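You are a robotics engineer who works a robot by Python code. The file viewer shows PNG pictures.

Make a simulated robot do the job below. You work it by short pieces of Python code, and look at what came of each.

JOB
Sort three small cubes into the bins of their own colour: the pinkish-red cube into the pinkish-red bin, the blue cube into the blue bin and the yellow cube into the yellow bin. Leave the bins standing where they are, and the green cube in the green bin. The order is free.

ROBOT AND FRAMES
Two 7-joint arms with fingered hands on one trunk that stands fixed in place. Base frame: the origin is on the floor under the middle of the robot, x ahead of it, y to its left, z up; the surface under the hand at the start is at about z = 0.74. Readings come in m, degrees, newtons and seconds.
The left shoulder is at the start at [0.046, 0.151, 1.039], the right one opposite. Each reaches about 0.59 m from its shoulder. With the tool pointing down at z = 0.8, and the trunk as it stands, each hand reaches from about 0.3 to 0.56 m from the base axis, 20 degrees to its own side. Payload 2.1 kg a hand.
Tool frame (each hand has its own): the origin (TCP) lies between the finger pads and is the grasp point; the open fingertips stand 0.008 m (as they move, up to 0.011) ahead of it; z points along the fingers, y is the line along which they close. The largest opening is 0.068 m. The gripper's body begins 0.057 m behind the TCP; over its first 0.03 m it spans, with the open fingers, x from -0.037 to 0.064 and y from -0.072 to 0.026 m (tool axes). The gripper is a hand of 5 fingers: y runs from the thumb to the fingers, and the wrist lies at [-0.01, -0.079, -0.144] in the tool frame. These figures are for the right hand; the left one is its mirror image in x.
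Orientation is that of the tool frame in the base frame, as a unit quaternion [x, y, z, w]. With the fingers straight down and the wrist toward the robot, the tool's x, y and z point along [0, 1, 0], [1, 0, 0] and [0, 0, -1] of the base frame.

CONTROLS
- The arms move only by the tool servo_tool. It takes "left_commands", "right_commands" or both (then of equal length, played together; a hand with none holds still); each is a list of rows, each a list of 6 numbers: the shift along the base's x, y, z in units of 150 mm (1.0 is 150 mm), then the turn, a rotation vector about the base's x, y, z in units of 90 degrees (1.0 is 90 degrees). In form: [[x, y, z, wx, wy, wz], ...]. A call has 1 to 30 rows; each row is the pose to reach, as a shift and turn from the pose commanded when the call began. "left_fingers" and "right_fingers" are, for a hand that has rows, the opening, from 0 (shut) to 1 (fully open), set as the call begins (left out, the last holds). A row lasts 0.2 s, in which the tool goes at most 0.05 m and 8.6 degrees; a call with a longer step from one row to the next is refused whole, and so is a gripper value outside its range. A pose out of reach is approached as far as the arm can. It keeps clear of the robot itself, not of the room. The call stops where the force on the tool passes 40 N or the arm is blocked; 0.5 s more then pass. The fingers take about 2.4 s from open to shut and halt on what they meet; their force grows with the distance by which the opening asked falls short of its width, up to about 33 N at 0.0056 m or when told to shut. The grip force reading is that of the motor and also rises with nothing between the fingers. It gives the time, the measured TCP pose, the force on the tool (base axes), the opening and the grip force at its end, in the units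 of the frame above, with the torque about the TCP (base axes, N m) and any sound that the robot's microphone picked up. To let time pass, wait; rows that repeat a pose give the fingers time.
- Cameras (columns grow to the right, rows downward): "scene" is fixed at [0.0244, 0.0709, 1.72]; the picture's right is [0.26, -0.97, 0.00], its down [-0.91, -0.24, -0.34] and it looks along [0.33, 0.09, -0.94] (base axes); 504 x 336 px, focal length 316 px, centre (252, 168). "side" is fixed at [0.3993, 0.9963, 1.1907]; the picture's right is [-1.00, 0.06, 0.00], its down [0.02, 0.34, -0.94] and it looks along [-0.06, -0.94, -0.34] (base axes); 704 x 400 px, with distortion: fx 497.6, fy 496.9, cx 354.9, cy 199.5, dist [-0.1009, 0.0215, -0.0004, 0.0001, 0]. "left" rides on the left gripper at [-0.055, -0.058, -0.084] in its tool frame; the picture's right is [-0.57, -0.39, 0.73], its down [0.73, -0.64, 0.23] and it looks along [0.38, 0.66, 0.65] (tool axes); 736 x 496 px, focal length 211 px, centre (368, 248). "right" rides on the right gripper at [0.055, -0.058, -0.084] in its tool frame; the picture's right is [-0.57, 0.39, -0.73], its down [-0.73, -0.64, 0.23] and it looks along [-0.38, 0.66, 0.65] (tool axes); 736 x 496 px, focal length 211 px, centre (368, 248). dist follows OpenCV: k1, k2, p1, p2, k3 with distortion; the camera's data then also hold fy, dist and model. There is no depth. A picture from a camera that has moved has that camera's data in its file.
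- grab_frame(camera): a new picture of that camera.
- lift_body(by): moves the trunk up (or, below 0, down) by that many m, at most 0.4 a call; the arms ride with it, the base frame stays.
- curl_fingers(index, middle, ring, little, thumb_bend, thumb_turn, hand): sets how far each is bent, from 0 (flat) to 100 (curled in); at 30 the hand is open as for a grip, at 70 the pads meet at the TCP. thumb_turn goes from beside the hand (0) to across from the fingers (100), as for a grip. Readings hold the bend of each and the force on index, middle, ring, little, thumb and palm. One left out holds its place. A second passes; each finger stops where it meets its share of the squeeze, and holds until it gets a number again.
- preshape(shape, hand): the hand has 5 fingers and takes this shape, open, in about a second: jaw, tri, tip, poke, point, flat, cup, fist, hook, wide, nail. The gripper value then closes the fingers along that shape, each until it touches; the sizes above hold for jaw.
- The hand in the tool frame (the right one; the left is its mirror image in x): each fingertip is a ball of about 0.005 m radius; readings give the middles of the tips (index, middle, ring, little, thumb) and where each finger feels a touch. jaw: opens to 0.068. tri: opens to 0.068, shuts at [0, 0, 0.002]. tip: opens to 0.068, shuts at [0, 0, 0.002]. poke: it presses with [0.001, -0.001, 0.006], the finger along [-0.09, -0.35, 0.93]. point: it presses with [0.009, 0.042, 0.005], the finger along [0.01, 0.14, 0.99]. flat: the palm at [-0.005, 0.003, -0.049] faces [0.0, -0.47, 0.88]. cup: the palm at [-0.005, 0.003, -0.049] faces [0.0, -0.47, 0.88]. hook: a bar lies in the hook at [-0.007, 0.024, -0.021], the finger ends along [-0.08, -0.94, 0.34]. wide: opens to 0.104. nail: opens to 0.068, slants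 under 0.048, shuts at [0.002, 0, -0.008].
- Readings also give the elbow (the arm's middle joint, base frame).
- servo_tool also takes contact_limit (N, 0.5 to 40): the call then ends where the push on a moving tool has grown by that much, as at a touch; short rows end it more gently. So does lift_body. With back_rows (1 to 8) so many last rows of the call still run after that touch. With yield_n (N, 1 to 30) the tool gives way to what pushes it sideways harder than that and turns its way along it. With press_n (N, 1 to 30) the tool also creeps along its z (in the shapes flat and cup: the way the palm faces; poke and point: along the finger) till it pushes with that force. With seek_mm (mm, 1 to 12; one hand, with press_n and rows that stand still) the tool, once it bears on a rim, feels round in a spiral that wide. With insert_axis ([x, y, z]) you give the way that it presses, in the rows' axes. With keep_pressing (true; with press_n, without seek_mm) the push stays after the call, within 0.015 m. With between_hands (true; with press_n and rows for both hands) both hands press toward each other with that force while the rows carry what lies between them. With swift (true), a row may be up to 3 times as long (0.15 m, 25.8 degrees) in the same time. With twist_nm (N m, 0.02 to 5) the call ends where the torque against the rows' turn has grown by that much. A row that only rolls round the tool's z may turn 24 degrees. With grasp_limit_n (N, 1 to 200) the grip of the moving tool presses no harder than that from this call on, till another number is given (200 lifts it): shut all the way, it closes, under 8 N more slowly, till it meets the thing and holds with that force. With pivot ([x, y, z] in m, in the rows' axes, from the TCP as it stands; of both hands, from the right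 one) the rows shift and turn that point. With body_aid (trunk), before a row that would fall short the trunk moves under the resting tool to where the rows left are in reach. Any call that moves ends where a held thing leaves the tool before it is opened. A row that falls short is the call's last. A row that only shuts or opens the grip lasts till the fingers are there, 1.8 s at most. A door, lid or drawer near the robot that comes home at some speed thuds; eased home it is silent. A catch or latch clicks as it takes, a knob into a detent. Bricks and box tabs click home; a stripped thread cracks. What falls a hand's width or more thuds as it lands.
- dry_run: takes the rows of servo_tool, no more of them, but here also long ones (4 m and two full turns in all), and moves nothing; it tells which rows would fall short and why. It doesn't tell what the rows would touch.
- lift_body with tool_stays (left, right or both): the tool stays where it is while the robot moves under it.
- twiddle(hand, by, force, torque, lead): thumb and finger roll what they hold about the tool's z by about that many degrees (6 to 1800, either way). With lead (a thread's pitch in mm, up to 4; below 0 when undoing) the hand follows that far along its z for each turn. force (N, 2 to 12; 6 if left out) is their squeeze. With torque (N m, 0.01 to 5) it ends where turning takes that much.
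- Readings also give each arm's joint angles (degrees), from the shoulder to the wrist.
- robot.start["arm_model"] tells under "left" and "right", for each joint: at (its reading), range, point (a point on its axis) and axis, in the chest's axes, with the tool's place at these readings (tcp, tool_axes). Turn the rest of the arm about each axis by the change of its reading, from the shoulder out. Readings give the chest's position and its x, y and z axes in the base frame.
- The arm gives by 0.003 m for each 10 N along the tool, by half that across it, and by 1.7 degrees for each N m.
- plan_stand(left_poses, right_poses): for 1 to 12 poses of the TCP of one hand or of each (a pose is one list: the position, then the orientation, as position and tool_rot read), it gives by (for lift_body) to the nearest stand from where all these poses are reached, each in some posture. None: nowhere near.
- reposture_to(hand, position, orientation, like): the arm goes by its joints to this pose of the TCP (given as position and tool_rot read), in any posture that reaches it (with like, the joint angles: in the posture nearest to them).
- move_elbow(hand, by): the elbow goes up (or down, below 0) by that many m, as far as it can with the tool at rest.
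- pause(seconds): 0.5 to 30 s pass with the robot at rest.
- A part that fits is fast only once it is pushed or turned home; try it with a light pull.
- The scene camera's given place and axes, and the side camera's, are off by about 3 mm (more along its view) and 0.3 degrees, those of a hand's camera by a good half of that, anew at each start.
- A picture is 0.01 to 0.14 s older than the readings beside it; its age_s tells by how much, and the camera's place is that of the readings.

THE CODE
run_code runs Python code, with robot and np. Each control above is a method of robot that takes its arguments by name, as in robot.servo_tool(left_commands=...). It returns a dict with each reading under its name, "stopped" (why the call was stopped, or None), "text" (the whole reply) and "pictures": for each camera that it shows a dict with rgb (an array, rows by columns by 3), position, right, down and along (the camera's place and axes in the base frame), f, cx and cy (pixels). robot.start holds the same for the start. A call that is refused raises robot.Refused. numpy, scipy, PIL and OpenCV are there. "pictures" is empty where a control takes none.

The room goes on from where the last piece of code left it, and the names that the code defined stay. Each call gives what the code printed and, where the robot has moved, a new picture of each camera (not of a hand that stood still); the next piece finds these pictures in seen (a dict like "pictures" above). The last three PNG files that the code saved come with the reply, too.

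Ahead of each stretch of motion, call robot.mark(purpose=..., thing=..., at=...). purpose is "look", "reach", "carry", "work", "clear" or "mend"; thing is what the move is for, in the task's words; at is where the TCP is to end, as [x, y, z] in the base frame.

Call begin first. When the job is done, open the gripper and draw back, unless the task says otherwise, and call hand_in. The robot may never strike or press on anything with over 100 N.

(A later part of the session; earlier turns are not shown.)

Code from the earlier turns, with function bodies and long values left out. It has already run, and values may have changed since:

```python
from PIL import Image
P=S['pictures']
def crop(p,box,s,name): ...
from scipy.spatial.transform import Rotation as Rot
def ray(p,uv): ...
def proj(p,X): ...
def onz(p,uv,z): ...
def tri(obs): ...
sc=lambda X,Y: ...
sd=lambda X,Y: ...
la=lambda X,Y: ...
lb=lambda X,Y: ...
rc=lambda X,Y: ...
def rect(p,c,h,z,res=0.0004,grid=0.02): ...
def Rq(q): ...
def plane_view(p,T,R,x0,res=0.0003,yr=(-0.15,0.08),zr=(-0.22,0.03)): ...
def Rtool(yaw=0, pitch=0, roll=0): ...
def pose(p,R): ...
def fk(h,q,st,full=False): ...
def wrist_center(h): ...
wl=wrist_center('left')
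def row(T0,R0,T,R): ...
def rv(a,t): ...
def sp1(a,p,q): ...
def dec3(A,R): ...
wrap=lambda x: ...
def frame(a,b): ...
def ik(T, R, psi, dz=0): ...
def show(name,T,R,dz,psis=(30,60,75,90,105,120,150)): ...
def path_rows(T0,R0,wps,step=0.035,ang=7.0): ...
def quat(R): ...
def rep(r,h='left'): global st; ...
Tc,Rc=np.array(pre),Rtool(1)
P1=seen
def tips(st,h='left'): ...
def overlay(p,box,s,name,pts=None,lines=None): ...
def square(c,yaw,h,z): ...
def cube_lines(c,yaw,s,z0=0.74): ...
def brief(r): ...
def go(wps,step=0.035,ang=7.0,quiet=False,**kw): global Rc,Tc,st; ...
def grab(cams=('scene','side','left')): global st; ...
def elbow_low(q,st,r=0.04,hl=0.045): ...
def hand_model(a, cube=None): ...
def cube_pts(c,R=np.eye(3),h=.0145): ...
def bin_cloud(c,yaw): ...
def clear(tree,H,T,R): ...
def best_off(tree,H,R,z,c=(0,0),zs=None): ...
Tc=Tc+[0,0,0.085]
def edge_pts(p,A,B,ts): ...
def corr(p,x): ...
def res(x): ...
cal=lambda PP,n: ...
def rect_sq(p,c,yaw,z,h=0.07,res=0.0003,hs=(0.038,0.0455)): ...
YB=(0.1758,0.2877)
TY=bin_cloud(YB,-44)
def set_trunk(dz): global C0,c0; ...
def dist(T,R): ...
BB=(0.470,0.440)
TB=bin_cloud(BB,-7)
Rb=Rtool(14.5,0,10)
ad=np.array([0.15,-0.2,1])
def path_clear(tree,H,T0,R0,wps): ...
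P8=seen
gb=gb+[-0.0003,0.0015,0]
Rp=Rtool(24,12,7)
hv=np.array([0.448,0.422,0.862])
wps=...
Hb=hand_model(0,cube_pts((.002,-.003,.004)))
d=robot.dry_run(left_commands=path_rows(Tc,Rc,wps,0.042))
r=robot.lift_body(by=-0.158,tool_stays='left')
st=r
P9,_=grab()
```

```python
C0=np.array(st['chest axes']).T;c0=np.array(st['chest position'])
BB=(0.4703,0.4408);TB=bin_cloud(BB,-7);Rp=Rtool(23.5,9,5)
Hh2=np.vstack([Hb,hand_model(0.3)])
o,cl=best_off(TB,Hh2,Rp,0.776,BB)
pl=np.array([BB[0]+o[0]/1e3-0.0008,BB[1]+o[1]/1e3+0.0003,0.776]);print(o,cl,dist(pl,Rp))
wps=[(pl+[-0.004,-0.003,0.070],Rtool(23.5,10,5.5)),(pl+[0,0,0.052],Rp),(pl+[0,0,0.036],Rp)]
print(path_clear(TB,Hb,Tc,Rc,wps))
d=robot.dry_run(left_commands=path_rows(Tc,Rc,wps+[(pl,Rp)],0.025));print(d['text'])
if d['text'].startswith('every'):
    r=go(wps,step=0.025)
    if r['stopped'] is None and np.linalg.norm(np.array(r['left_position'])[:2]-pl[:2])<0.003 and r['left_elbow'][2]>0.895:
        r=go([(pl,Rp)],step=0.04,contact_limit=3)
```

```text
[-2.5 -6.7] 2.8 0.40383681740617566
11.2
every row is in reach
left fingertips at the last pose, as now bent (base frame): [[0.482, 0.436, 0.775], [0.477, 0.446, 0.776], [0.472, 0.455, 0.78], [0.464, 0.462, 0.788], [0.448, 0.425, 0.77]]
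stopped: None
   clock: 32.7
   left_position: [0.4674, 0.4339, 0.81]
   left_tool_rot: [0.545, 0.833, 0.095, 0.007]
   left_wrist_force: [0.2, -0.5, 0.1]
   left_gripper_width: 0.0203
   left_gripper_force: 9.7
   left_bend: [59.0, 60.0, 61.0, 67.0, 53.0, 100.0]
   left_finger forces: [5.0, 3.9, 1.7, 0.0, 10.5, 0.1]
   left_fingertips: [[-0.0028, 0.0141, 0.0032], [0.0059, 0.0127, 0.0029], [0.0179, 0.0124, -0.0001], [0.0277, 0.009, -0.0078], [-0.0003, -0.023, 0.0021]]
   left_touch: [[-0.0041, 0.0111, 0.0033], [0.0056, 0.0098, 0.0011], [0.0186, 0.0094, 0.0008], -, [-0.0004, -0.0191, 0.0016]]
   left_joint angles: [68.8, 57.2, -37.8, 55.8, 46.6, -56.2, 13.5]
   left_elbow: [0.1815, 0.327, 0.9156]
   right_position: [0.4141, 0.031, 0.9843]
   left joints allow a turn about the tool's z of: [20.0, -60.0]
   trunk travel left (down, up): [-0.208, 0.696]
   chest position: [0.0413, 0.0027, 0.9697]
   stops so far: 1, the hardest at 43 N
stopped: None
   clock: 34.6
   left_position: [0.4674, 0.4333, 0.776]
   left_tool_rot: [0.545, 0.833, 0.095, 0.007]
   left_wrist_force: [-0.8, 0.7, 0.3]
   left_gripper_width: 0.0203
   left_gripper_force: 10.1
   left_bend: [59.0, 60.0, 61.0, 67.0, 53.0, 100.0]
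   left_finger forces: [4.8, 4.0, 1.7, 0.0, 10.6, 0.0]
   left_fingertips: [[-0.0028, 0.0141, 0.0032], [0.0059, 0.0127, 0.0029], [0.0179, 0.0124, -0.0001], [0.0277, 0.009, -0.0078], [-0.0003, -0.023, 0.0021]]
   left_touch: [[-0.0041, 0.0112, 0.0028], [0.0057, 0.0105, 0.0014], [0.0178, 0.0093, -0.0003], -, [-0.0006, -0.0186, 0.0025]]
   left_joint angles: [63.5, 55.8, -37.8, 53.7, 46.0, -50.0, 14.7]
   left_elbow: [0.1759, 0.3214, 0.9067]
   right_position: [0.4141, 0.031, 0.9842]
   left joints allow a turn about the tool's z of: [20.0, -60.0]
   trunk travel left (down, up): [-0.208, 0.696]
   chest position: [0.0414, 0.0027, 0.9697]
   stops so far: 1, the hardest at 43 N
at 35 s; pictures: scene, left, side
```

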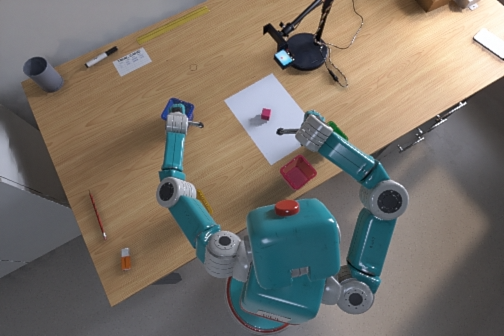

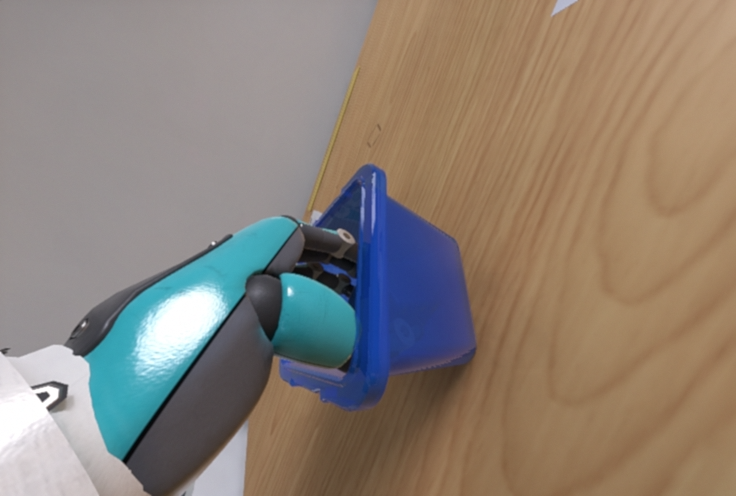

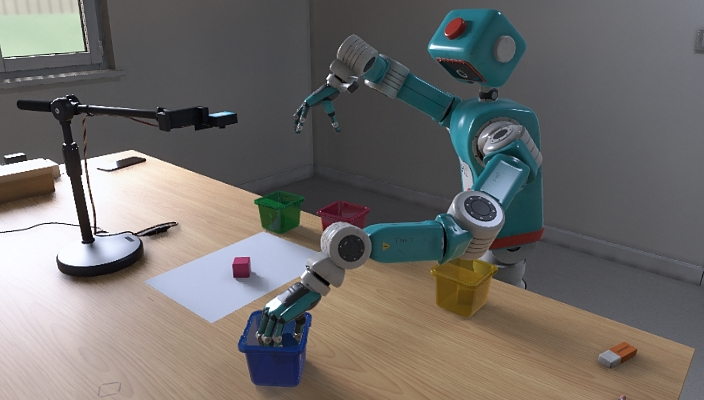

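```python
up=pl+[0,0,0.056]
robot.mark(purpose='clear',thing='blue cube',at=list(map(float,up)))
r=go([(pl,Rp)],left_fingers=0.5)
if r['stopped'] is None and max(r['left_finger forces'])<0.8:
    r=go([(pl+[0,0,0.012],Rp),(up,Rp)],step=0.018)
```

```text
stopped: None
   clock: 35.9
   left_position: [0.4673, 0.4333, 0.776]
   left_tool_rot: [0.545, 0.833, 0.095, 0.007]
   left_wrist_force: [0.0, 0.4, 0.3]
   left_mean force: [-0.07, 0.03, -0.1]
   left_gripper_width: 0.0345
   left_gripper_force: 0.0
   left_bend: [49.0, 50.0, 49.0, 50.0, 48.0, 100.0]
   left_finger forces: [0.0, 0.0, 0.0, 0.0, 0.0, 0.1]
   left_fingertips: [[-0.0043, 0.0212, 0.0025], [0.0071, 0.0214, 0.0036], [0.0191, 0.0219, -0.0004], [0.0287, 0.0232, -0.008], [-0.0001, -0.0226, 0.0026]]
   left_joint angles: [63.5, 55.8, -37.7, 53.7, 46.0, -50.0, 14.7]
   left_elbow: [0.1759, 0.3214, 0.9067]
   right_position: [0.4141, 0.031, 0.9842]
   left joints allow a turn about the tool's z of: [20.0, -60.0]
   trunk travel left (down, up): [-0.208, 0.696]
   chest position: [0.0413, 0.0027, 0.9697]
   stops so far: 1, the hardest at 43 N
stopped: None
   clock: 37.1
   left_position: [0.4691, 0.4335, 0.8328]
   left_tool_rot: [0.545, 0.833, 0.095, 0.007]
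   left_wrist_force: [0.0, -0.1, -0.7]
   left_gripper_width: 0.0341
   left_gripper_force: 0.1
   left_bend: [49.0, 50.0, 49.0, 50.0, 51.0, 100.0]
   left_finger forces: [0.0, 0.0, 0.0, 0.0, 0.0, 0.0]
   left_fingertips: [[-0.0043, 0.0212, 0.0025], [0.0071, 0.0214, 0.0036], [0.0191, 0.0219, -0.0004], [0.0287, 0.0232, -0.008], [-0.0001, -0.022, 0.002]]
   left_joint angles: [71.8, 57.3, -36.7, 56.4, 46.2, -60.2, 12.1]
   left_elbow: [0.1821, 0.3265, 0.9244]
   right_position: [0.4129, 0.03, 0.9855]
   left joints allow a turn about the tool's z of: [30.0, -60.0]
   trunk travel left (down, up): [-0.208, 0.696]
   chest position: [0.0413, 0.0026, 0.9697]
   stops so far: 1, the hardest at 43 N
at 37 s; pictures: scene, left, side
```

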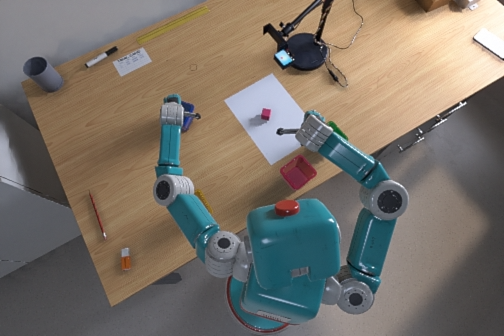

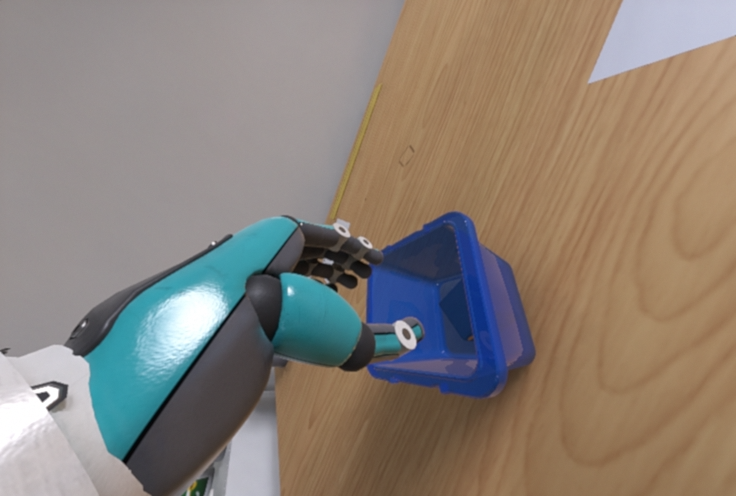

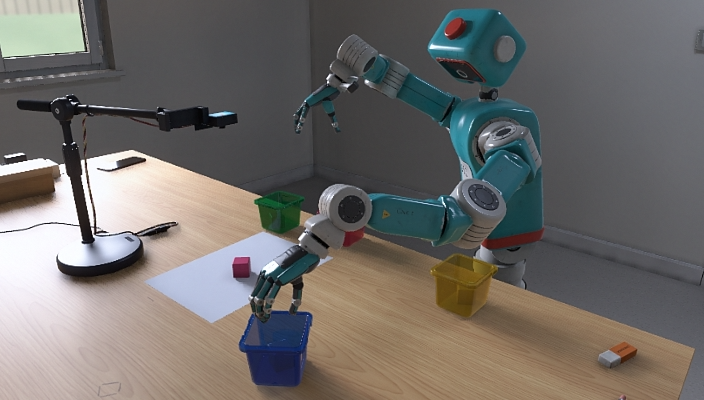

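```python
P10=seen
PC=(0.560,0.1605);Rk=Rtool(0.5,10.5,0);gk=np.array([PC[0],PC[1]-0.002,0.7605]);print(dist(gk,Rk))
wps=[((0.478,0.412,0.838),Rtool(21,9,4.5)),((0.515,0.335,0.836),Rtool(14,10,3)),((0.548,0.225,0.82),Rtool(5,10.5,1)),((0.557,0.18,0.806),Rtool(1.5,10.5,0)),(gk+[0,0.004,0.035],Rk),(gk+[0,0,0.028],Rk)]
print(path_clear(TB,hand_model(0.6),Tc,Rc,wps))
d=robot.dry_run(left_commands=path_rows(Tc,Rc,wps+[(gk,Rk)],0.044));print(d['text'])
if d['text'].startswith('every'):
    robot.mark(purpose='reach',thing='pinkish-red cube',at=list(map(float,gk)))
    r=go(wps,step=0.044,left_fingers=0.75)
    P11,_=grab()
    overlay(cal(P11,'left'),(330,210,490,385),4,'a.png',tips(st),cube_lines(PC,1,0.028,0.7415))
```

```text
0.40707433753905714
17.2
every row is in reach
left fingertips at the last pose, as now bent (base frame): [[0.583, 0.154, 0.762], [0.582, 0.165, 0.762], [0.582, 0.177, 0.765], [0.582, 0.186, 0.773], [0.54, 0.158, 0.754]]
stopped: None
   clock: 40.2
   left_position: [0.5616, 0.1584, 0.7885]
   left_tool_rot: [0.701, 0.707, 0.068, 0.067]
   left_wrist_force: [0.2, 1.1, -1.2]
   left_gripper_width: 0.0535
   left_gripper_force: 0.1
   left_bend: [40.0, 40.0, 40.0, 43.0, 39.0, 99.0]
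   left_finger forces: [0.1, 0.0, 0.0, 0.1, 0.0, 0.0]
   left_fingertips: [[-0.004, 0.0299, 0.0023], [0.0084, 0.03, 0.0026], [0.0197, 0.0299, 0.001], [0.0274, 0.0295, -0.0086], [0.0, -0.0313, 0.0017]]
   left_joint angles: [75.4, 22.1, -47.7, 54.1, 34.0, -55.7, 24.5]
   left_elbow: [0.2546, 0.2157, 0.8963]
   right_position: [0.4129, 0.03, 0.9855]
   left joints allow a turn about the tool's z of: [30.0, -50.0]
   trunk travel left (down, up): [-0.208, 0.696]
   chest position: [0.0421, 0.0011, 0.9688]
   stops so far: 1, the hardest at 43 N
at 40 s; pictures: scene, left, side, a.png
```

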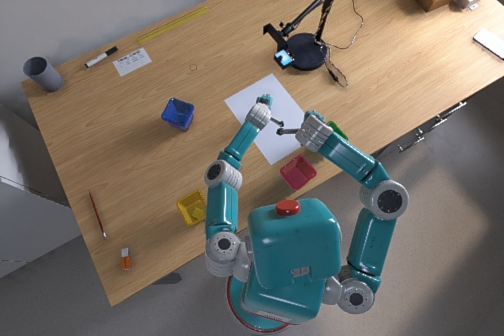

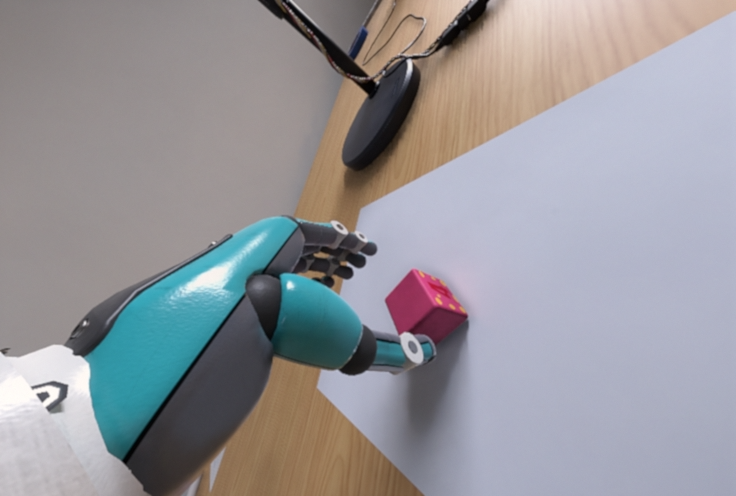

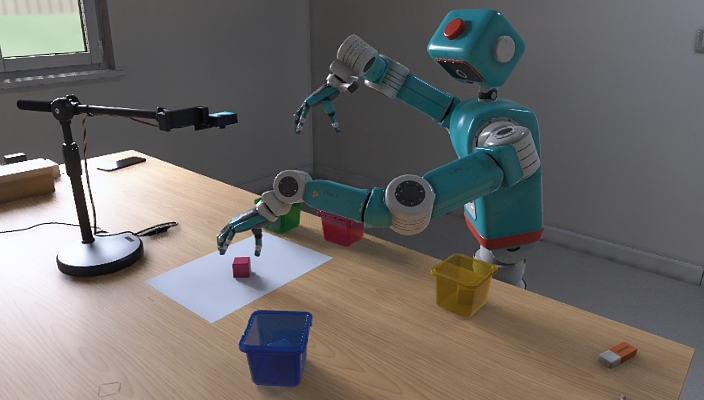

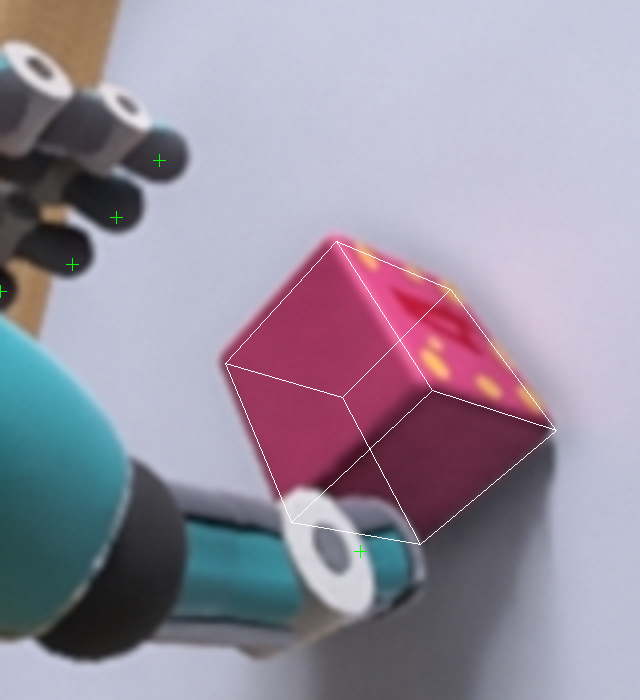

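```python
gk=gk+[-0.0005,0,0]
r=go([(gk,Rk)],step=0.04,contact_limit=5)
if r['stopped'] is None and np.linalg.norm(np.array(r['left_position'])-gk)<0.003 and max(r['left_finger forces'])<1:
    r=go([(gk,Rk)],left_fingers=0.0,grasp_limit_n=10)
```

```text
stopped: None
   clock: 41.7
   left_position: [0.5613, 0.1589, 0.76]
   left_tool_rot: [0.702, 0.706, 0.068, 0.067]
   left_wrist_force: [-0.1, 0.3, -0.1]
   left_gripper_width: 0.0535
   left_gripper_force: 0.1
   left_bend: [40.0, 40.0, 40.0, 43.0, 39.0, 99.0]
   left_finger forces: [0.1, 0.0, 0.0, 0.1, 0.0, 0.0]
   left_fingertips: [[-0.004, 0.0299, 0.0023], [0.0084, 0.03, 0.0026], [0.0197, 0.0299, 0.001], [0.0274, 0.0295, -0.0086], [0.0, -0.0313, 0.0017]]
   left_joint angles: [72.7, 20.7, -48.0, 50.2, 32.7, -50.4, 24.2]
   left_elbow: [0.2499, 0.2118, 0.8864]
   right_position: [0.4129, 0.0299, 0.9855]
   left joints allow a turn about the tool's z of: [20.0, -40.0]
   trunk travel left (down, up): [-0.208, 0.696]
   chest position: [0.0421, 0.001, 0.9688]
   stops so far: 1, the hardest at 43 N
stopped: None
   clock: 44.0
   left_position: [0.5612, 0.1591, 0.76]
   left_tool_rot: [0.701, 0.707, 0.068, 0.067]
   left_wrist_force: [0.2, 0.0, 0.1]
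   left_mean force: [-0.05, -0.02, 0.05]
   left_gripper_width: 0.0242
   left_gripper_force: 10.5
   left_bend: [56.0, 58.0, 59.0, 45.0, 53.0, 100.0]
   left_finger forces: [5.1, 2.7, 1.0, 0.0, 8.8, 0.0]
   left_fingertips: [[-0.0033, 0.016, 0.0033], [0.0072, 0.0145, 0.0018], [0.0182, 0.0153, -0.0002], [0.0276, 0.0274, -0.0081], [-0.0012, -0.0207, 0.0018]]
   left_touch: [[-0.0044, 0.0142, 0.0026], [0.0068, 0.0114, 0.002], [0.0164, 0.0111, -0.0006], -, [0.0, -0.0174, 0.0019]]
   left_joint angles: [72.7, 20.7, -48.0, 50.2, 32.8, -50.5, 24.1]
   left_elbow: [0.2499, 0.2118, 0.8864]
   right_position: [0.4128, 0.0299, 0.9856]
   left joints allow a turn about the tool's z of: [20.0, -40.0]
   trunk travel left (down, up): [-0.208, 0.696]
   chest position: [0.0421, 0.001, 0.9688]
   stops so far: 1, the hardest at 43 N
at 44 s; pictures: scene, left, side
```

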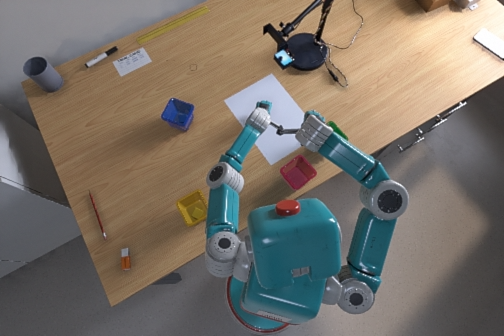

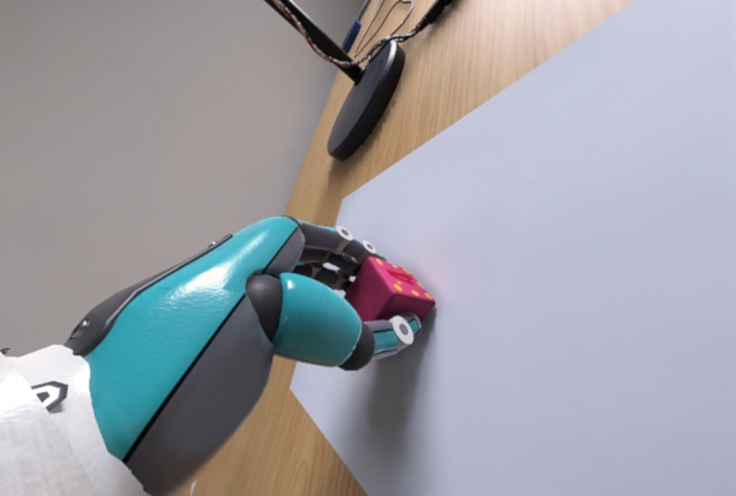

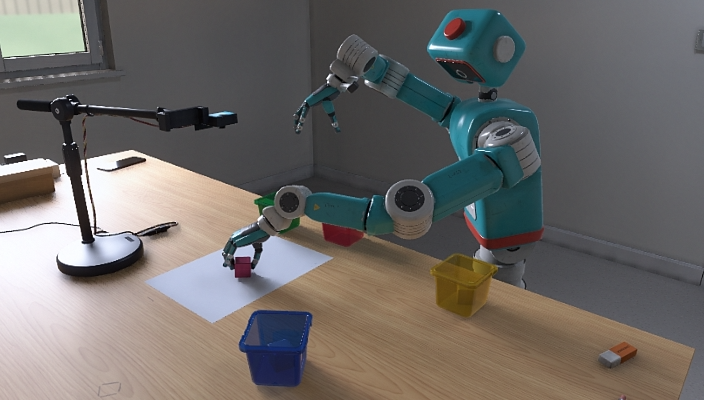

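```python
PB=(0.3635,0.0135)
robot.mark(purpose='carry',thing='pinkish-red cube',at=[0.356,0.007,0.775])
r=robot.lift_body(by=0.072);st=r;brief(r)
Tc=Tc+[0,0,0.072] if r['stopped'] is None else np.array(r['left_position'])
C0=np.array(st['chest axes']).T;c0=np.array(st['chest position'])
def dls(q,stt,T0,R0,wps):
    q=np.array(q,float);Tf,Rf=fk('left',q,stt);out=[]
    for rw in path_rows(T0,R0,wps,0.005,1):
        Tt=Tf+np.array(rw[:3])*.15;Rt=Rot.from_rotvec(np.array(rw[3:])*np.pi/2).as_matrix()@Rf
        for it in range(2):
            T,R=fk('left',q,stt);e=np.r_[Tt-T,Rot.from_matrix(Rt@R.T).as_rotvec()];J=[]
            for i in range(7):
                dq=np.zeros(7);dq[i]=.01;T2,R2=fk('left',q+dq,stt);J.append(np.r_[T2-T,Rot.from_matrix(R2@R.T).as_rotvec()]/.01)
            q+=np.linalg.pinv(np.array(J).T)@e
        out.append(q.copy())
    return out
print('check',dls([71.8,57.3,-36.7,56.4,46.2,-60.2,12.1],st,up,Rp,wps)[-1],'real [75.4,22.1,-47.7,54.1,34.0,-55.7,24.5]')
Rq_=Rtool(-8,6,0);hv=np.array([0.356,0.007,0.843])
w2=[((0.40,0.04,0.846),Rtool(-6,7)),(hv,Rq_),(hv-[0,0,0.068],Rq_)]
qs=dls(st['left_joint angles'],st,Tc,Rc,w2)
for q in qs[::8]+[qs[-1]]: e=elbow_low(q,st);print(np.round(q),e[0],round(e[2],3))
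```

```text
stopped: None
   clock: 45.5
   left_position: [0.5616, 0.1574, 0.8321]
   left_tool_rot: [0.702, 0.706, 0.067, 0.066]
   left_wrist_force: [-1.2, -0.3, -0.2]
   left_gripper_width: 0.0239
   left_gripper_force: 9.7
   left_bend: [57.0, 58.0, 60.0, 45.0, 53.0, 100.0]
   left_finger forces: [5.5, 2.6, 1.1, 0.0, 9.3, 0.0]
   left_fingertips: [[-0.0033, 0.016, 0.0033], [0.0072, 0.0145, 0.0018], [0.018, 0.0142, 0.0005], [0.0276, 0.0274, -0.0081], [-0.0012, -0.0207, 0.0018]]
   left_touch: [[-0.0053, 0.0136, 0.0024], [0.0061, 0.0118, 0.0021], [0.0172, 0.0099, -0.0013], -, [0.0009, -0.0171, 0.0013]]
   left_joint angles: [68.7, 11.1, -26.6, 40.0, 20.5, -49.8, 10.8]
   left_elbow: [0.2466, 0.1803, 0.9585]
   right_position: [0.4156, 0.031, 1.057]
   trunk travel left (down, up): [-0.28, 0.624]
   chest position: [0.0333, 0.0008, 1.0409]
   stops so far: 1, the hardest at 43 N
check [ 74.3708  22.1745 -47.1729  54.5597  33.9842 -55.3775  24.7912] real [75.4,22.1,-47.7,54.1,34.0,-55.7,24.5]
[ 67.  12. -27.  44.  20. -52.  12.] [0.2477 0.1833 0.9504] 0.894
[ 57.  15. -27.  67.  17. -64.  19.] [0.2284 0.194  0.9195] 0.862
[ 51.  16. -29.  83.  14. -73.  24.] [0.2138 0.1968 0.9011] 0.844
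[ 46.  15. -30.  95.  12. -80.  28.] [0.2021 0.1952 0.8877] 0.831
[ 43.  14. -33. 105.   9. -88.  31.] [0.1926 0.1897 0.8772] 0.82
[ 40.  12. -37. 113.   6. -94.  34.] [0.1848 0.1809 0.8687] 0.812
[ 37.  10. -41. 119.   3. -99.  37.] [0.1767 0.1705 0.861 ] 0.805
[ 33.  10. -45. 118.  -1. -95.  39.] [0.162  0.1718 0.8516] 0.796
[ 29.  12. -47. 113.  -4. -85.  41.] [0.1461 0.1783 0.8437] 0.789
[ 28.  12. -47. 112.  -4. -84.  42.] [0.1443 0.1788 0.8429] 0.788
at 46 s; pictures: scene, right, left, side
```

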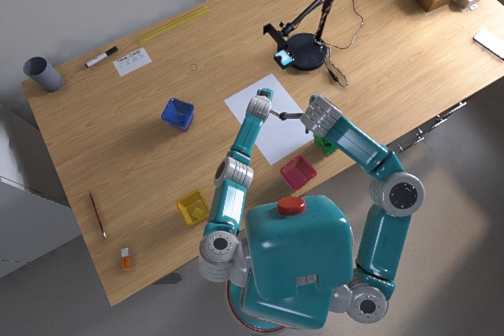

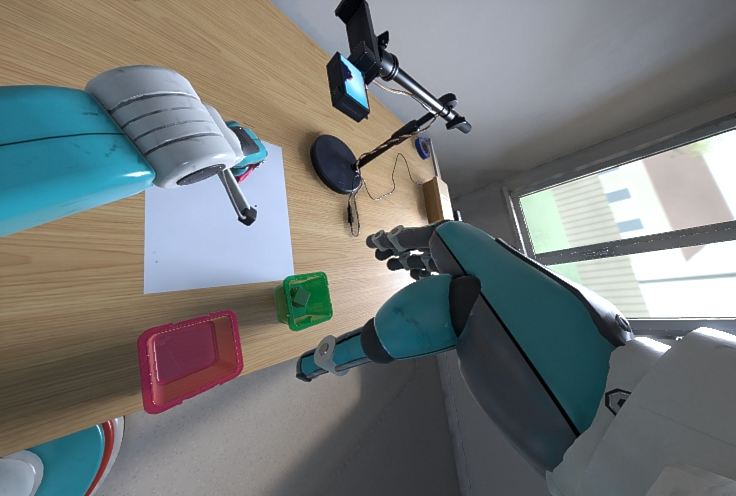

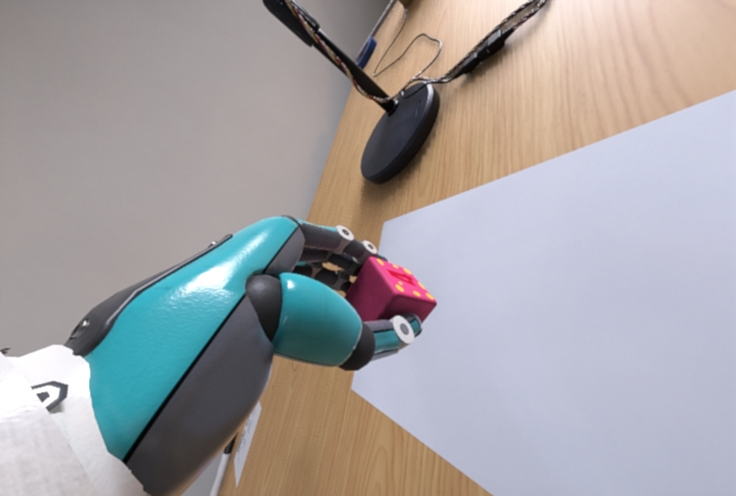

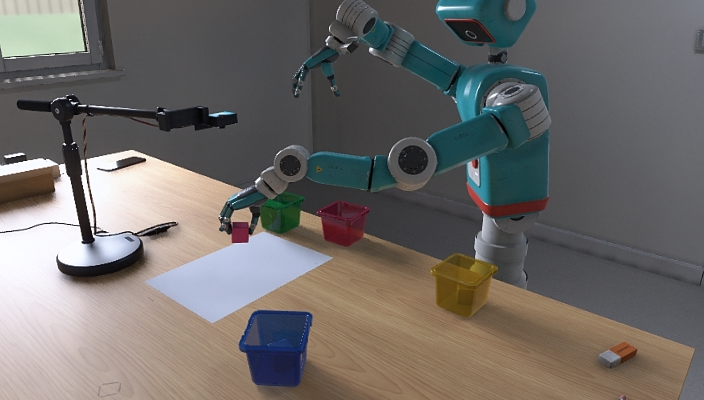

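```python
P12=seen
TP=bin_cloud(PB,-38)
Hk=np.vstack([hand_model(0,cube_pts((.002,-.003,.005))),hand_model(0.3),hand_model(0.5)[54:72]])
for yw,pt in [(-8,3),(-8,6),(-11,6),(-5,6),(-8,9)]: print(yw,pt,best_off(TP,Hk,Rtool(yw,pt),0.776,PB))
hv=np.array([0.3565,0.007,0.84])
_,_,rp=fk('right',st['right_joint angles'],st,True);rt=tips(st,'right')
for psi in (60,70):
    q1=[q for q,mg,e in ik(hv,Rq_,psi) if q[1]<90 and q[5]<0][0];q0=np.array(st['left_joint angles']);print(psi,q1)
    for s in np.linspace(0,1,9):
        T,R,pts=fk('left',q0+(q1-q0)*s,st,True);w=T+R@wl
        print(np.round(T,3),np.round(np.degrees(Rot.from_matrix(R@Rtool().T).as_rotvec())),np.round(pts[3],3),round(clear(TP,Hk,T,R),3),round(np.linalg.norm(rt-w,axis=1).min(),3))
Image.fromarray(np.hstack([rect_sq(cal(P12,'scene'),PB,-38,.807),rect_sq(cal(P12,'right'),PB,-38,.807),rect_sq(cal(P1,'left'),PB,-38,.807)])).save('a.png')
```

```text
-8 3 (array([-9.1, -6.3]), np.float64(2.0))
-8 6 (array([-7.3, -7.6]), np.float64(2.5))
-11 6 (array([-7.5, -7.4]), np.float64(2.6))
-5 6 (array([-6.8, -7.9]), np.float64(2.2))
-8 9 (array([-6.2, -7.9]), np.float64(2.8))
60 [ 60.0385  25.1377 -68.4481 119.7913  20.6525 -94.1149  67.0225]
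[0.559 0.156 0.834] [  0. -11.   0.] [0.251 0.181 0.957] 0.123 0.161
[0.554 0.138 0.851] [  0. -12.   0.] [0.248 0.185 0.952] 0.124 0.138
[0.543 0.117 0.863] [  0. -13.  -1.] [0.245 0.19  0.948] 0.123 0.116
[0.525 0.093 0.869] [  0. -13.  -2.] [0.242 0.195 0.943] 0.113 0.1
[0.502 0.069 0.87 ] [  0. -12.  -3.] [0.238 0.2   0.939] 0.084 0.083
[0.472 0.047 0.866] [  0. -11.  -4.] [0.234 0.205 0.934] 0.052 0.072
[0.438 0.029 0.859] [  0. -10.  -5.] [0.23 0.21 0.93] 0.029 0.081
[0.399 0.015 0.85 ] [-0. -8. -7.] [0.226 0.216 0.926] 0.022 0.106
[0.357 0.007 0.84 ] [-0. -6. -8.] [0.221 0.221 0.922] 0.015 0.138
70 [ 68.9586  27.5569 -77.9232 119.7913  25.5156 -90.612   75.2346]
[0.559 0.156 0.834] [  0. -11.   0.] [0.251 0.181 0.957] 0.123 0.161
[0.557 0.137 0.859] [  0. -13.   0.] [0.25  0.186 0.956] 0.13 0.134
[0.548 0.113 0.877] [ -0. -14.  -1.] [0.248 0.192 0.955] 0.134 0.108
[0.531 0.087 0.886] [ -0. -15.  -2.] [0.246 0.197 0.954] 0.123 0.09
[0.507 0.062 0.887] [ -1. -15.  -3.] [0.244 0.203 0.953] 0.096 0.071
[0.477 0.039 0.881] [ -1. -13.  -4.] [0.242 0.209 0.951] 0.066 0.061
[0.441 0.022 0.87 ] [ -1. -12.  -6.] [0.239 0.216 0.95 ] 0.04 0.074
[0.401 0.011 0.855] [-1. -9. -7.] [0.236 0.222 0.949] 0.027 0.103
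[0.357 0.007 0.84 ] [-0. -6. -8.] [0.233 0.229 0.948] 0.015 0.138
at 46 s; pictures: a.png
```

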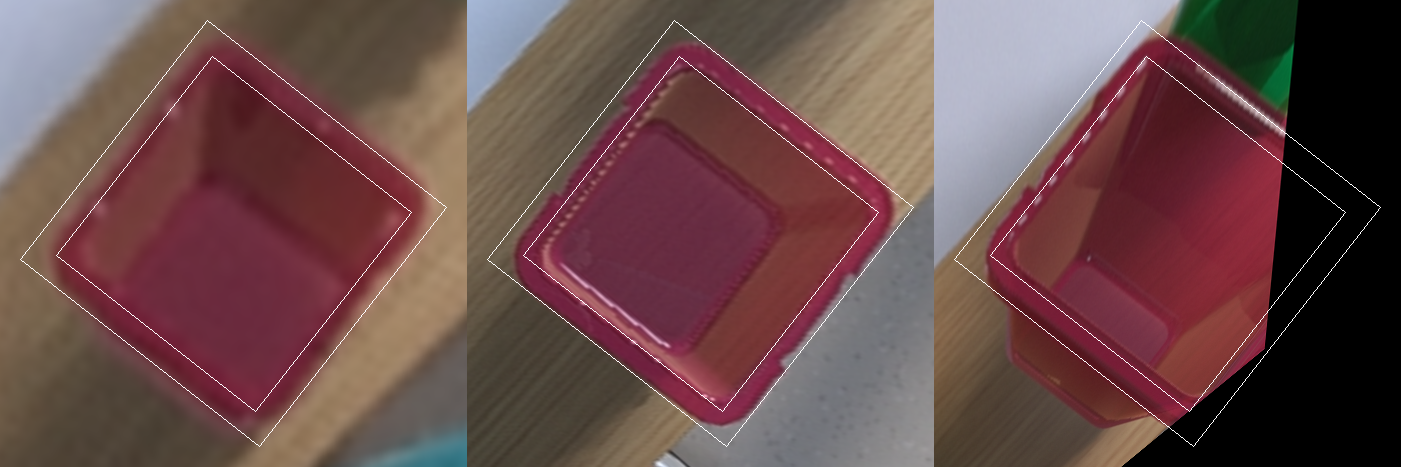

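```python
PB=(0.3637,0.0127);TP=bin_cloud(PB,-38);Rq_=Rtool(-9,8,0)
o,cl=best_off(TP,Hk,Rq_,0.777,PB);pl=np.array([PB[0]+o[0]/1e3-0.0008,PB[1]+o[1]/1e3+0.0003,0.777]);print(o,cl)
w2=[((0.54,0.142,0.835),Rtool(-0.5,10.3)),((0.385,0.027,0.843),Rtool(-8,8.3)),(pl+[0.005,0.004,0.063],Rq_),(pl+[0,0,0.054],Rq_)]
Tf,Rf=fk('left',st['left_joint angles'],st)
q1,_,e1=[x for x in ik(Tf,Rf,72) if x[0][1]<90 and x[0][5]<0][0];print(e1)
qs=dls(q1,st,Tc,Rc,w2+[(pl,Rq_)])
low=min(elbow_low(q,st)[2] for q in qs)
dr=min(np.linalg.norm(rt-(lambda T,R:T+R@wl)(*fk('left',q,st)),axis=1).min() for q in qs)
print('elbow low',low,'right hand',dr,'bin',path_clear(TP,Hk,Tc,Rc,w2))
if low>0.84 and dr>0.085:
    r=robot.move_elbow(hand='left',by=float(round(e1[2]-st['left_elbow'][2],3)));st=r;brief(r)
    low=min(elbow_low(q,st)[2] for q in dls(st['left_joint angles'],st,Tc,Rc,w2+[(pl,Rq_)]));print(low)
    d=robot.dry_run(left_commands=path_rows(Tc,Rc,w2+[(pl,Rq_)],0.04));print(d['text'])
    if d['text'].startswith('every') and low>0.835 and r['stopped'] is None:
        r=go(w2,step=0.04)
        P13,_=grab()
        Image.fromarray(np.hstack([rect_sq(cal(P13,'side'),PB,-38,.807),rect_sq(cal(P13,'left'),PB,-38,.807)])).save('a.png')
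```

```text
[-6.7 -7.9] 3.1
[0.2551 0.2028 0.9833]
elbow low 0.8581915702941555 right hand 0.10832951419087772 bin 8.7
stopped: None
   clock: 46.7
   left_position: [0.5623, 0.1574, 0.8341]
   left_tool_rot: [0.701, 0.707, 0.067, 0.067]
   left_wrist_force: [0.1, 0.3, -0.1]
   left_gripper_width: 0.0239
   left_gripper_force: 10.3
   left_bend: [57.0, 58.0, 60.0, 45.0, 53.0, 100.0]
   left_finger forces: [5.5, 2.7, 1.1, 0.1, 9.3, 0.1]
   left_fingertips: [[-0.0033, 0.016, 0.0033], [0.0072, 0.0145, 0.0018], [0.018, 0.0142, 0.0005], [0.0276, 0.0274, -0.0081], [-0.0012, -0.0207, 0.0018]]
   left_touch: [[-0.0053, 0.014, 0.0016], [0.0059, 0.012, 0.0024], [0.0169, 0.0103, -0.0007], -, [-0.0002, -0.0171, 0.0018]]
   left_joint angles: [77.6, 19.3, -63.3, 39.6, 44.4, -42.9, 25.5]
   left_elbow: [0.25, 0.2023, 0.9797]
   right_position: [0.4137, 0.0304, 1.0571]
   trunk travel left (down, up): [-0.28, 0.624]
   chest position: [0.0331, 0.001, 1.0409]
   stops so far: 1, the hardest at 43 N
0.8451868159216733
every row is in reach
left fingertips at the last pose, as now bent (base frame): [[0.372, -0.002, 0.776], [0.373, 0.009, 0.777], [0.373, 0.02, 0.779], [0.387, 0.028, 0.789], [0.338, 0.007, 0.772]]
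stopped: None
   clock: 49.2
   left_position: [0.3579, 0.0049, 0.8309]
   left_tool_rot: [0.759, 0.647, 0.044, 0.055]
   left_wrist_force: [-0.4, 0.3, -1.1]
   left_gripper_width: 0.0239
   left_gripper_force: 9.7
   left_bend: [57.0, 59.0, 60.0, 45.0, 53.0, 100.0]
   left_finger forces: [5.2, 2.8, 1.0, 0.0, 8.9, 0.0]
   left_fingertips: [[-0.0033, 0.016, 0.0033], [0.0082, 0.0138, 0.0021], [0.017, 0.0136, 0.0006], [0.0276, 0.0274, -0.0081], [-0.0012, -0.0207, 0.0018]]
   left_touch: [[-0.0033, 0.0131, 0.0024], [0.008, 0.0123, 0.0024], [0.0179, 0.0097, 0.0001], -, [0.0002, -0.0178, 0.0019]]
   left_joint angles: [63.3, 26.7, -75.5, 120.2, 19.0, -90.2, 72.2]
   left_elbow: [0.2221, 0.2284, 0.932]
   right_position: [0.4137, 0.0299, 1.0571]
   left joints allow a turn about the tool's z of: [230.0, -100.0]
   trunk travel left (down, up): [-0.28, 0.624]
   chest position: [0.0321, 0.0004, 1.041]
   stops so far: 1, the hardest at 43 N
at 49 s; pictures: scene, left, side, a.png
```

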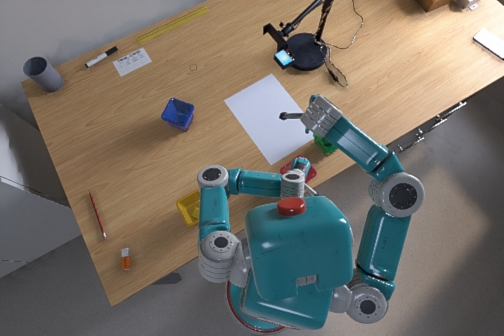

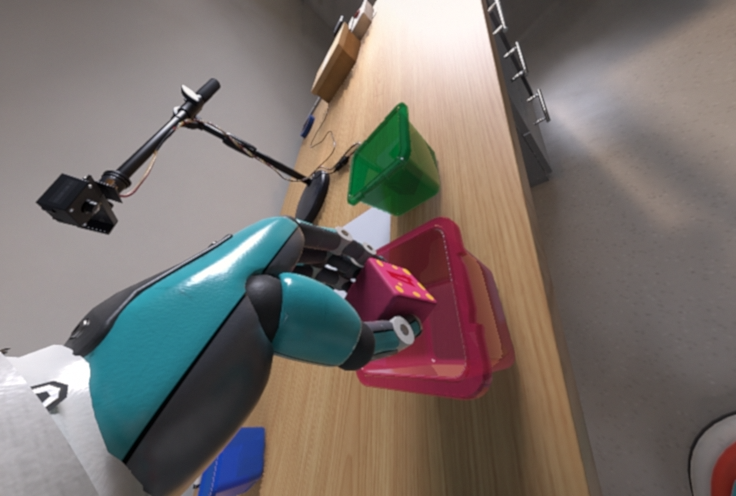

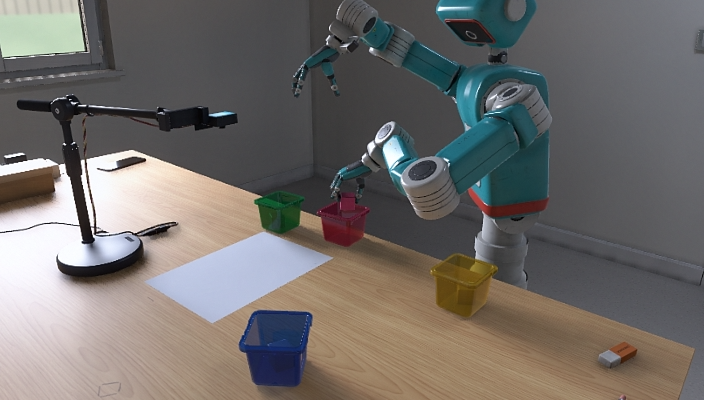

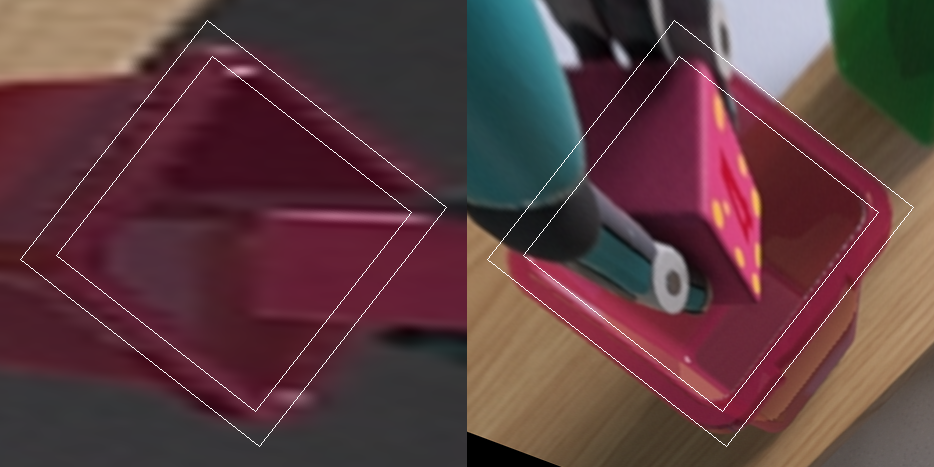

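```python
pl=pl+[-0.0009,0.0006,0]
r=go([(pl+[0,0,0.03],Rq_)],step=0.013)
if r['stopped'] is None and np.linalg.norm(np.array(r['left_position'])[:2]-pl[:2])<0.003:
    r=go([(pl,Rq_)],step=0.04,contact_limit=3)
```

```text
stopped: None
   clock: 50.1
   left_position: [0.3562, 0.0043, 0.8067]
   left_tool_rot: [0.759, 0.647, 0.049, 0.056]
   left_wrist_force: [-0.2, -0.2, 0.0]
   left_gripper_width: 0.0239
   left_gripper_force: 10.4
   left_bend: [57.0, 59.0, 60.0, 45.0, 53.0, 100.0]
   left_finger forces: [5.1, 2.6, 0.9, 0.0, 8.9, 0.0]
   left_fingertips: [[-0.0033, 0.016, 0.0033], [0.0082, 0.0138, 0.0021], [0.017, 0.0136, 0.0006], [0.0276, 0.0274, -0.0081], [-0.0012, -0.0207, 0.0018]]
   left_touch: [[-0.0036, 0.013, 0.0022], [0.0082, 0.0119, 0.0021], [0.016, 0.0097, -0.0001], -, [-0.0002, -0.0176, 0.0023]]
   left_joint angles: [59.9, 27.1, -77.9, 117.9, 14.1, -86.4, 73.1]
   left_elbow: [0.2105, 0.2268, 0.9179]
   right_position: [0.4137, 0.0299, 1.0572]
   left joints allow a turn about the tool's z of: [230.0, -40.0]
   trunk travel left (down, up): [-0.28, 0.624]
   chest position: [0.032, 0.0004, 1.041]
   stops so far: 1, the hardest at 43 N
stopped: None
   clock: 51.7
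   left_position: [0.358, 0.004, 0.7774]
   left_tool_rot: [0.759, 0.647, 0.049, 0.056]
   left_wrist_force: [-0.2, -0.3, 1.0]
   left_gripper_width: 0.0236
   left_gripper_force: 9.8
   left_bend: [58.0, 59.0, 60.0, 45.0, 53.0, 100.0]
   left_finger forces: [5.0, 3.0, 1.3, 0.0, 9.4, 0.0]
   left_fingertips: [[-0.0046, 0.015, 0.0025], [0.0067, 0.0144, 0.0019], [0.017, 0.0136, 0.0006], [0.0276, 0.0274, -0.0081], [0.0014, -0.0206, 0.0017]]
   left_touch: [[-0.0044, 0.0123, 0.0018], [0.0057, 0.0121, 0.0023], [0.0161, 0.0108, 0.0005], -, [0.0001, -0.0183, 0.0031]]
   left_joint angles: [56.1, 26.7, -80.1, 113.2, 9.3, -81.1, 74.1]
   left_elbow: [0.2098, 0.2279, 0.9079]
   right_position: [0.4137, 0.0299, 1.0572]
   left joints allow a turn about the tool's z of: [70.0, -80.0]
   trunk travel left (down, up): [-0.28, 0.624]
   chest position: [0.032, 0.0004, 1.041]
   stops so far: 1, the hardest at 43 N
at 52 s; pictures: scene, left, side
```

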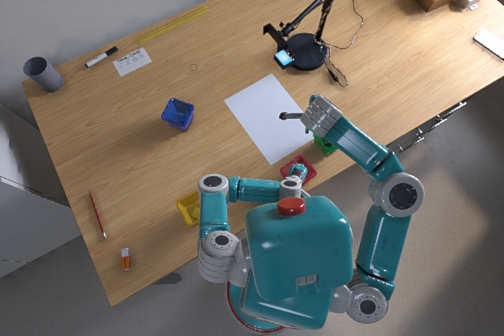

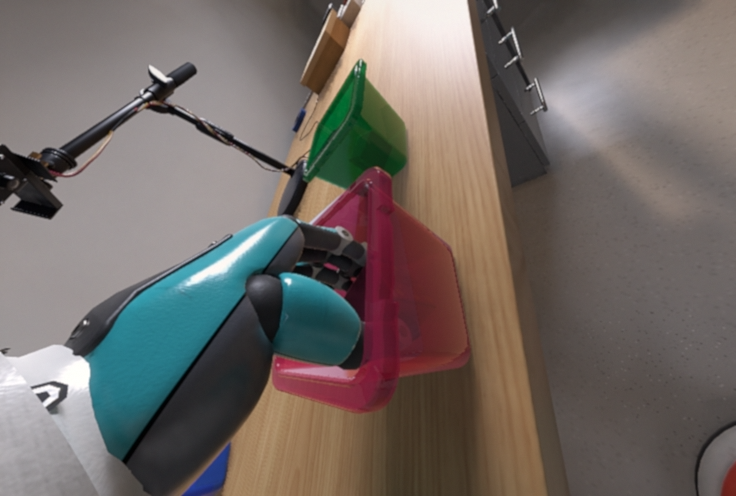

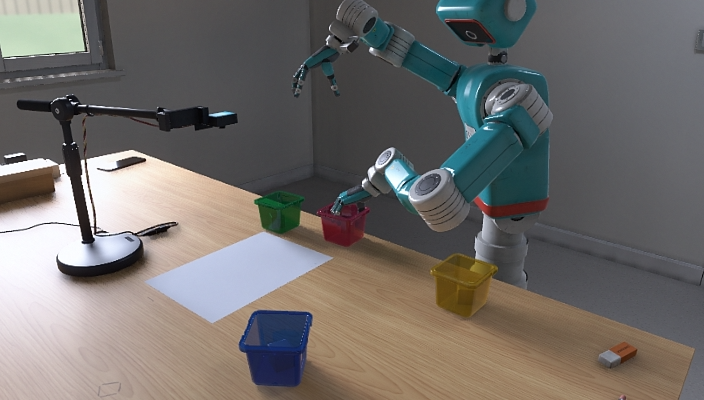

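```python
fin=np.array([0.37,0.18,0.91]);Rf_=Rtool(0,14,0)
robot.mark(purpose='clear',thing='pinkish-red cube',at=list(map(float,fin)))
r=go([(pl,Rq_)],left_fingers=0.52)
if r['stopped'] is None and max(r['left_finger forces'])<0.8:
    r=go([(pl+[0.001,0,0.012],Rq_),(pl+[0.001,0,0.056],Rq_)],step=0.018)
w3=[((0.358,0.025,0.853),Rtool(-8,9)),((0.364,0.10,0.878),Rtool(-4,12)),(fin,Rf_)]
qs=dls(st['left_joint angles'],st,Tc,Rc,w3)
print(min(elbow_low(q,st)[2] for q in qs),min(np.linalg.norm(rt-(lambda T,R:T+R@wl)(*fk('left',q,st)),axis=1).min() for q in qs),qs[-1],elbow_low(qs[-1],st)[0])
print(robot.dry_run(left_commands=path_rows(Tc,Rc,w3,0.04))['text'])
```

```text
stopped: None
   clock: 52.9
   left_position: [0.358, 0.004, 0.7775]
   left_tool_rot: [0.759, 0.647, 0.049, 0.056]
   left_wrist_force: [-0.1, -0.8, -0.8]
   left_mean force: [0.08, -0.09, -0.11]
   left_gripper_width: 0.0355
   left_gripper_force: 0.1
   left_bend: [49.0, 50.0, 50.0, 48.0, 50.0, 100.0]
   left_finger forces: [0.0, 0.1, 0.0, 0.0, 0.0, 0.1]
   left_fingertips: [[-0.0043, 0.0216, 0.0034], [0.0074, 0.0223, 0.0015], [0.0182, 0.0217, -0.0003], [0.0287, 0.0246, -0.0079], [0.0007, -0.0228, 0.0017]]
   left_joint angles: [56.1, 26.7, -80.1, 113.3, 9.3, -81.2, 74.1]
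   left_elbow: [0.209, 0.225, 0.9084]
   right_position: [0.4137, 0.0299, 1.0572]
   left joints allow a turn about the tool's z of: [70.0, -80.0]
   trunk travel left (down, up): [-0.28, 0.624]
   chest position: [0.032, 0.0003, 1.041]
   stops so far: 1, the hardest at 43 N
stopped: None
   clock: 54.0
   left_position: [0.3578, 0.0062, 0.8334]
   left_tool_rot: [0.76, 0.646, 0.049, 0.056]
   left_wrist_force: [-1.3, 0.7, -0.6]
   left_gripper_width: 0.0355
   left_gripper_force: 0.1
   left_bend: [49.0, 50.0, 50.0, 48.0, 50.0, 100.0]
   left_finger forces: [0.0, 0.0, 0.1, 0.0, 0.0, 0.0]
   left_fingertips: [[-0.0043, 0.0216, 0.0034], [0.0074, 0.0223, 0.0015], [0.0182, 0.0217, -0.0003], [0.0287, 0.0246, -0.0079], [0.0007, -0.0228, 0.0017]]
   left_joint angles: [63.6, 27.0, -75.2, 120.6, 19.1, -90.5, 71.9]
   left_elbow: [0.2242, 0.2268, 0.9315]
   right_position: [0.4137, 0.0299, 1.0572]
   left joints allow a turn about the tool's z of: [230.0, -100.0]
   trunk travel left (down, up): [-0.28, 0.624]
   chest position: [0.0321, 0.0003, 1.0406]
   stops so far: 1, the hardest at 43 N
0.8743068952160619 0.14056421181393167 [ 65.7853  70.7239 -57.5542 133.9161  39.4758 -72.9672  63.2966] [0.134  0.3482 1.0031]
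every row is in reach
left fingertips at the last pose, as now bent (base frame): [[0.393, 0.175, 0.913], [0.393, 0.186, 0.914], [0.392, 0.197, 0.916], [0.392, 0.207, 0.924], [0.349, 0.179, 0.902]]
at 54 s; pictures: scene, left, side
```

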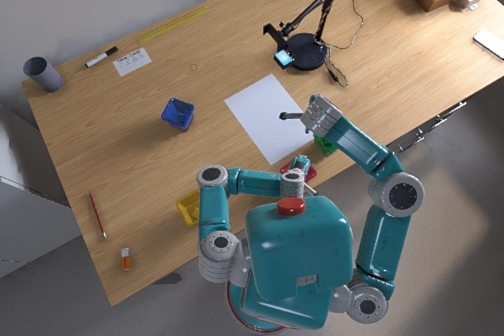

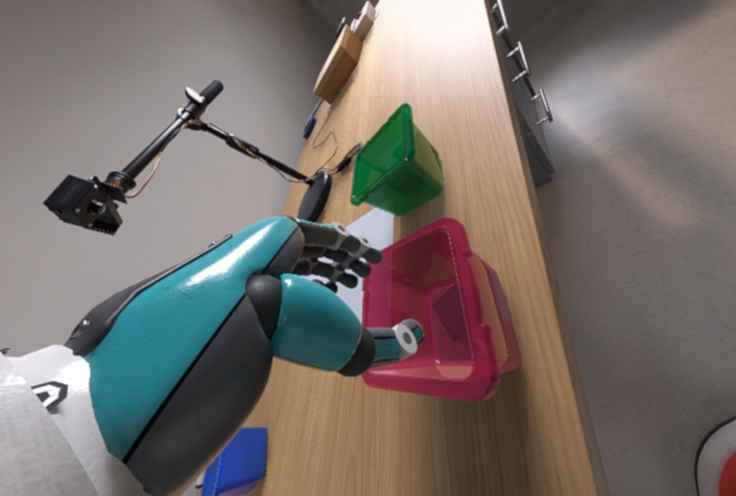

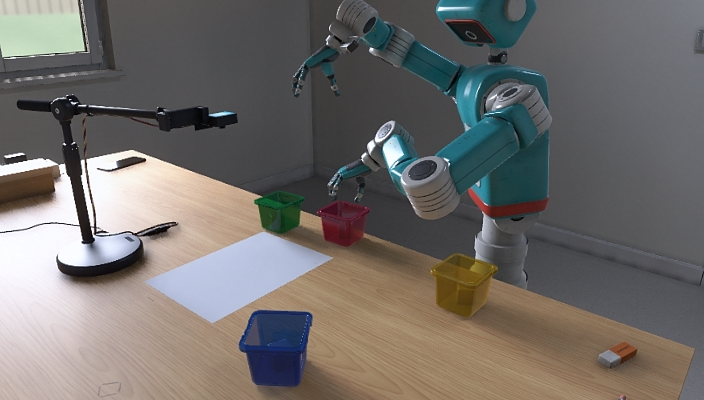

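```python
r=go(w3,step=0.04,left_fingers=1.0)
PF,_=grab(('scene','side','left','right'))
Image.fromarray(np.hstack([overlay(pp['side'],(220,180,510,400),3,None) for pp in (P,PF)])).save('a.png')
def br(im): return (255*(im/255.)**0.65).astype('u1')
Image.fromarray(br(np.vstack([np.hstack([rect_sq(cal(pp,'right'),PB,-38,.807),rect_sq(cal(pp,'side'),BB,-7,.807),rect_sq(cal(pp,'scene'),BB,-7,.807),rect_sq(cal(pp,'side'),YB,-44,.807)]) for pp in (P,PF)]))).save('b.png')
crop(PF['right'],(110,240,360,430),4,'c.png')
```

```text
stopped: None
   clock: 56.3
   left_position: [0.3714, 0.1794, 0.9118]
   left_tool_rot: [0.702, 0.701, 0.09, 0.087]
   left_wrist_force: [0.4, 0.3, 0.2]
   left_gripper_width: 0.0636
   left_gripper_force: 0.1
   left_bend: [30.0, 30.0, 30.0, 32.0, 34.0, 98.0]
   left_finger forces: [0.0, 0.0, 0.0, 0.0, 0.0, 0.1]
   left_fingertips: [[-0.0043, 0.0382, 0.0013], [0.0072, 0.0386, 0.0025], [0.0183, 0.039, 0.0007], [0.0277, 0.0357, -0.0121], [-0.0005, -0.0389, 0.0013]]
   left_joint angles: [65.7, 70.0, -57.2, 134.0, 39.6, -74.0, 63.3]
   left_elbow: [0.138, 0.3495, 1.0009]
   right_position: [0.4137, 0.0305, 1.0572]
   left joints allow a turn about the tool's z of: [220.0, -110.0]
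   trunk travel left (down, up): [-0.28, 0.624]
   chest position: [0.0327, 0.0023, 1.0415]
   stops so far: 1, the hardest at 43 N
at 56 s; pictures: scene, left, side, a.png, b.png, c.png
```

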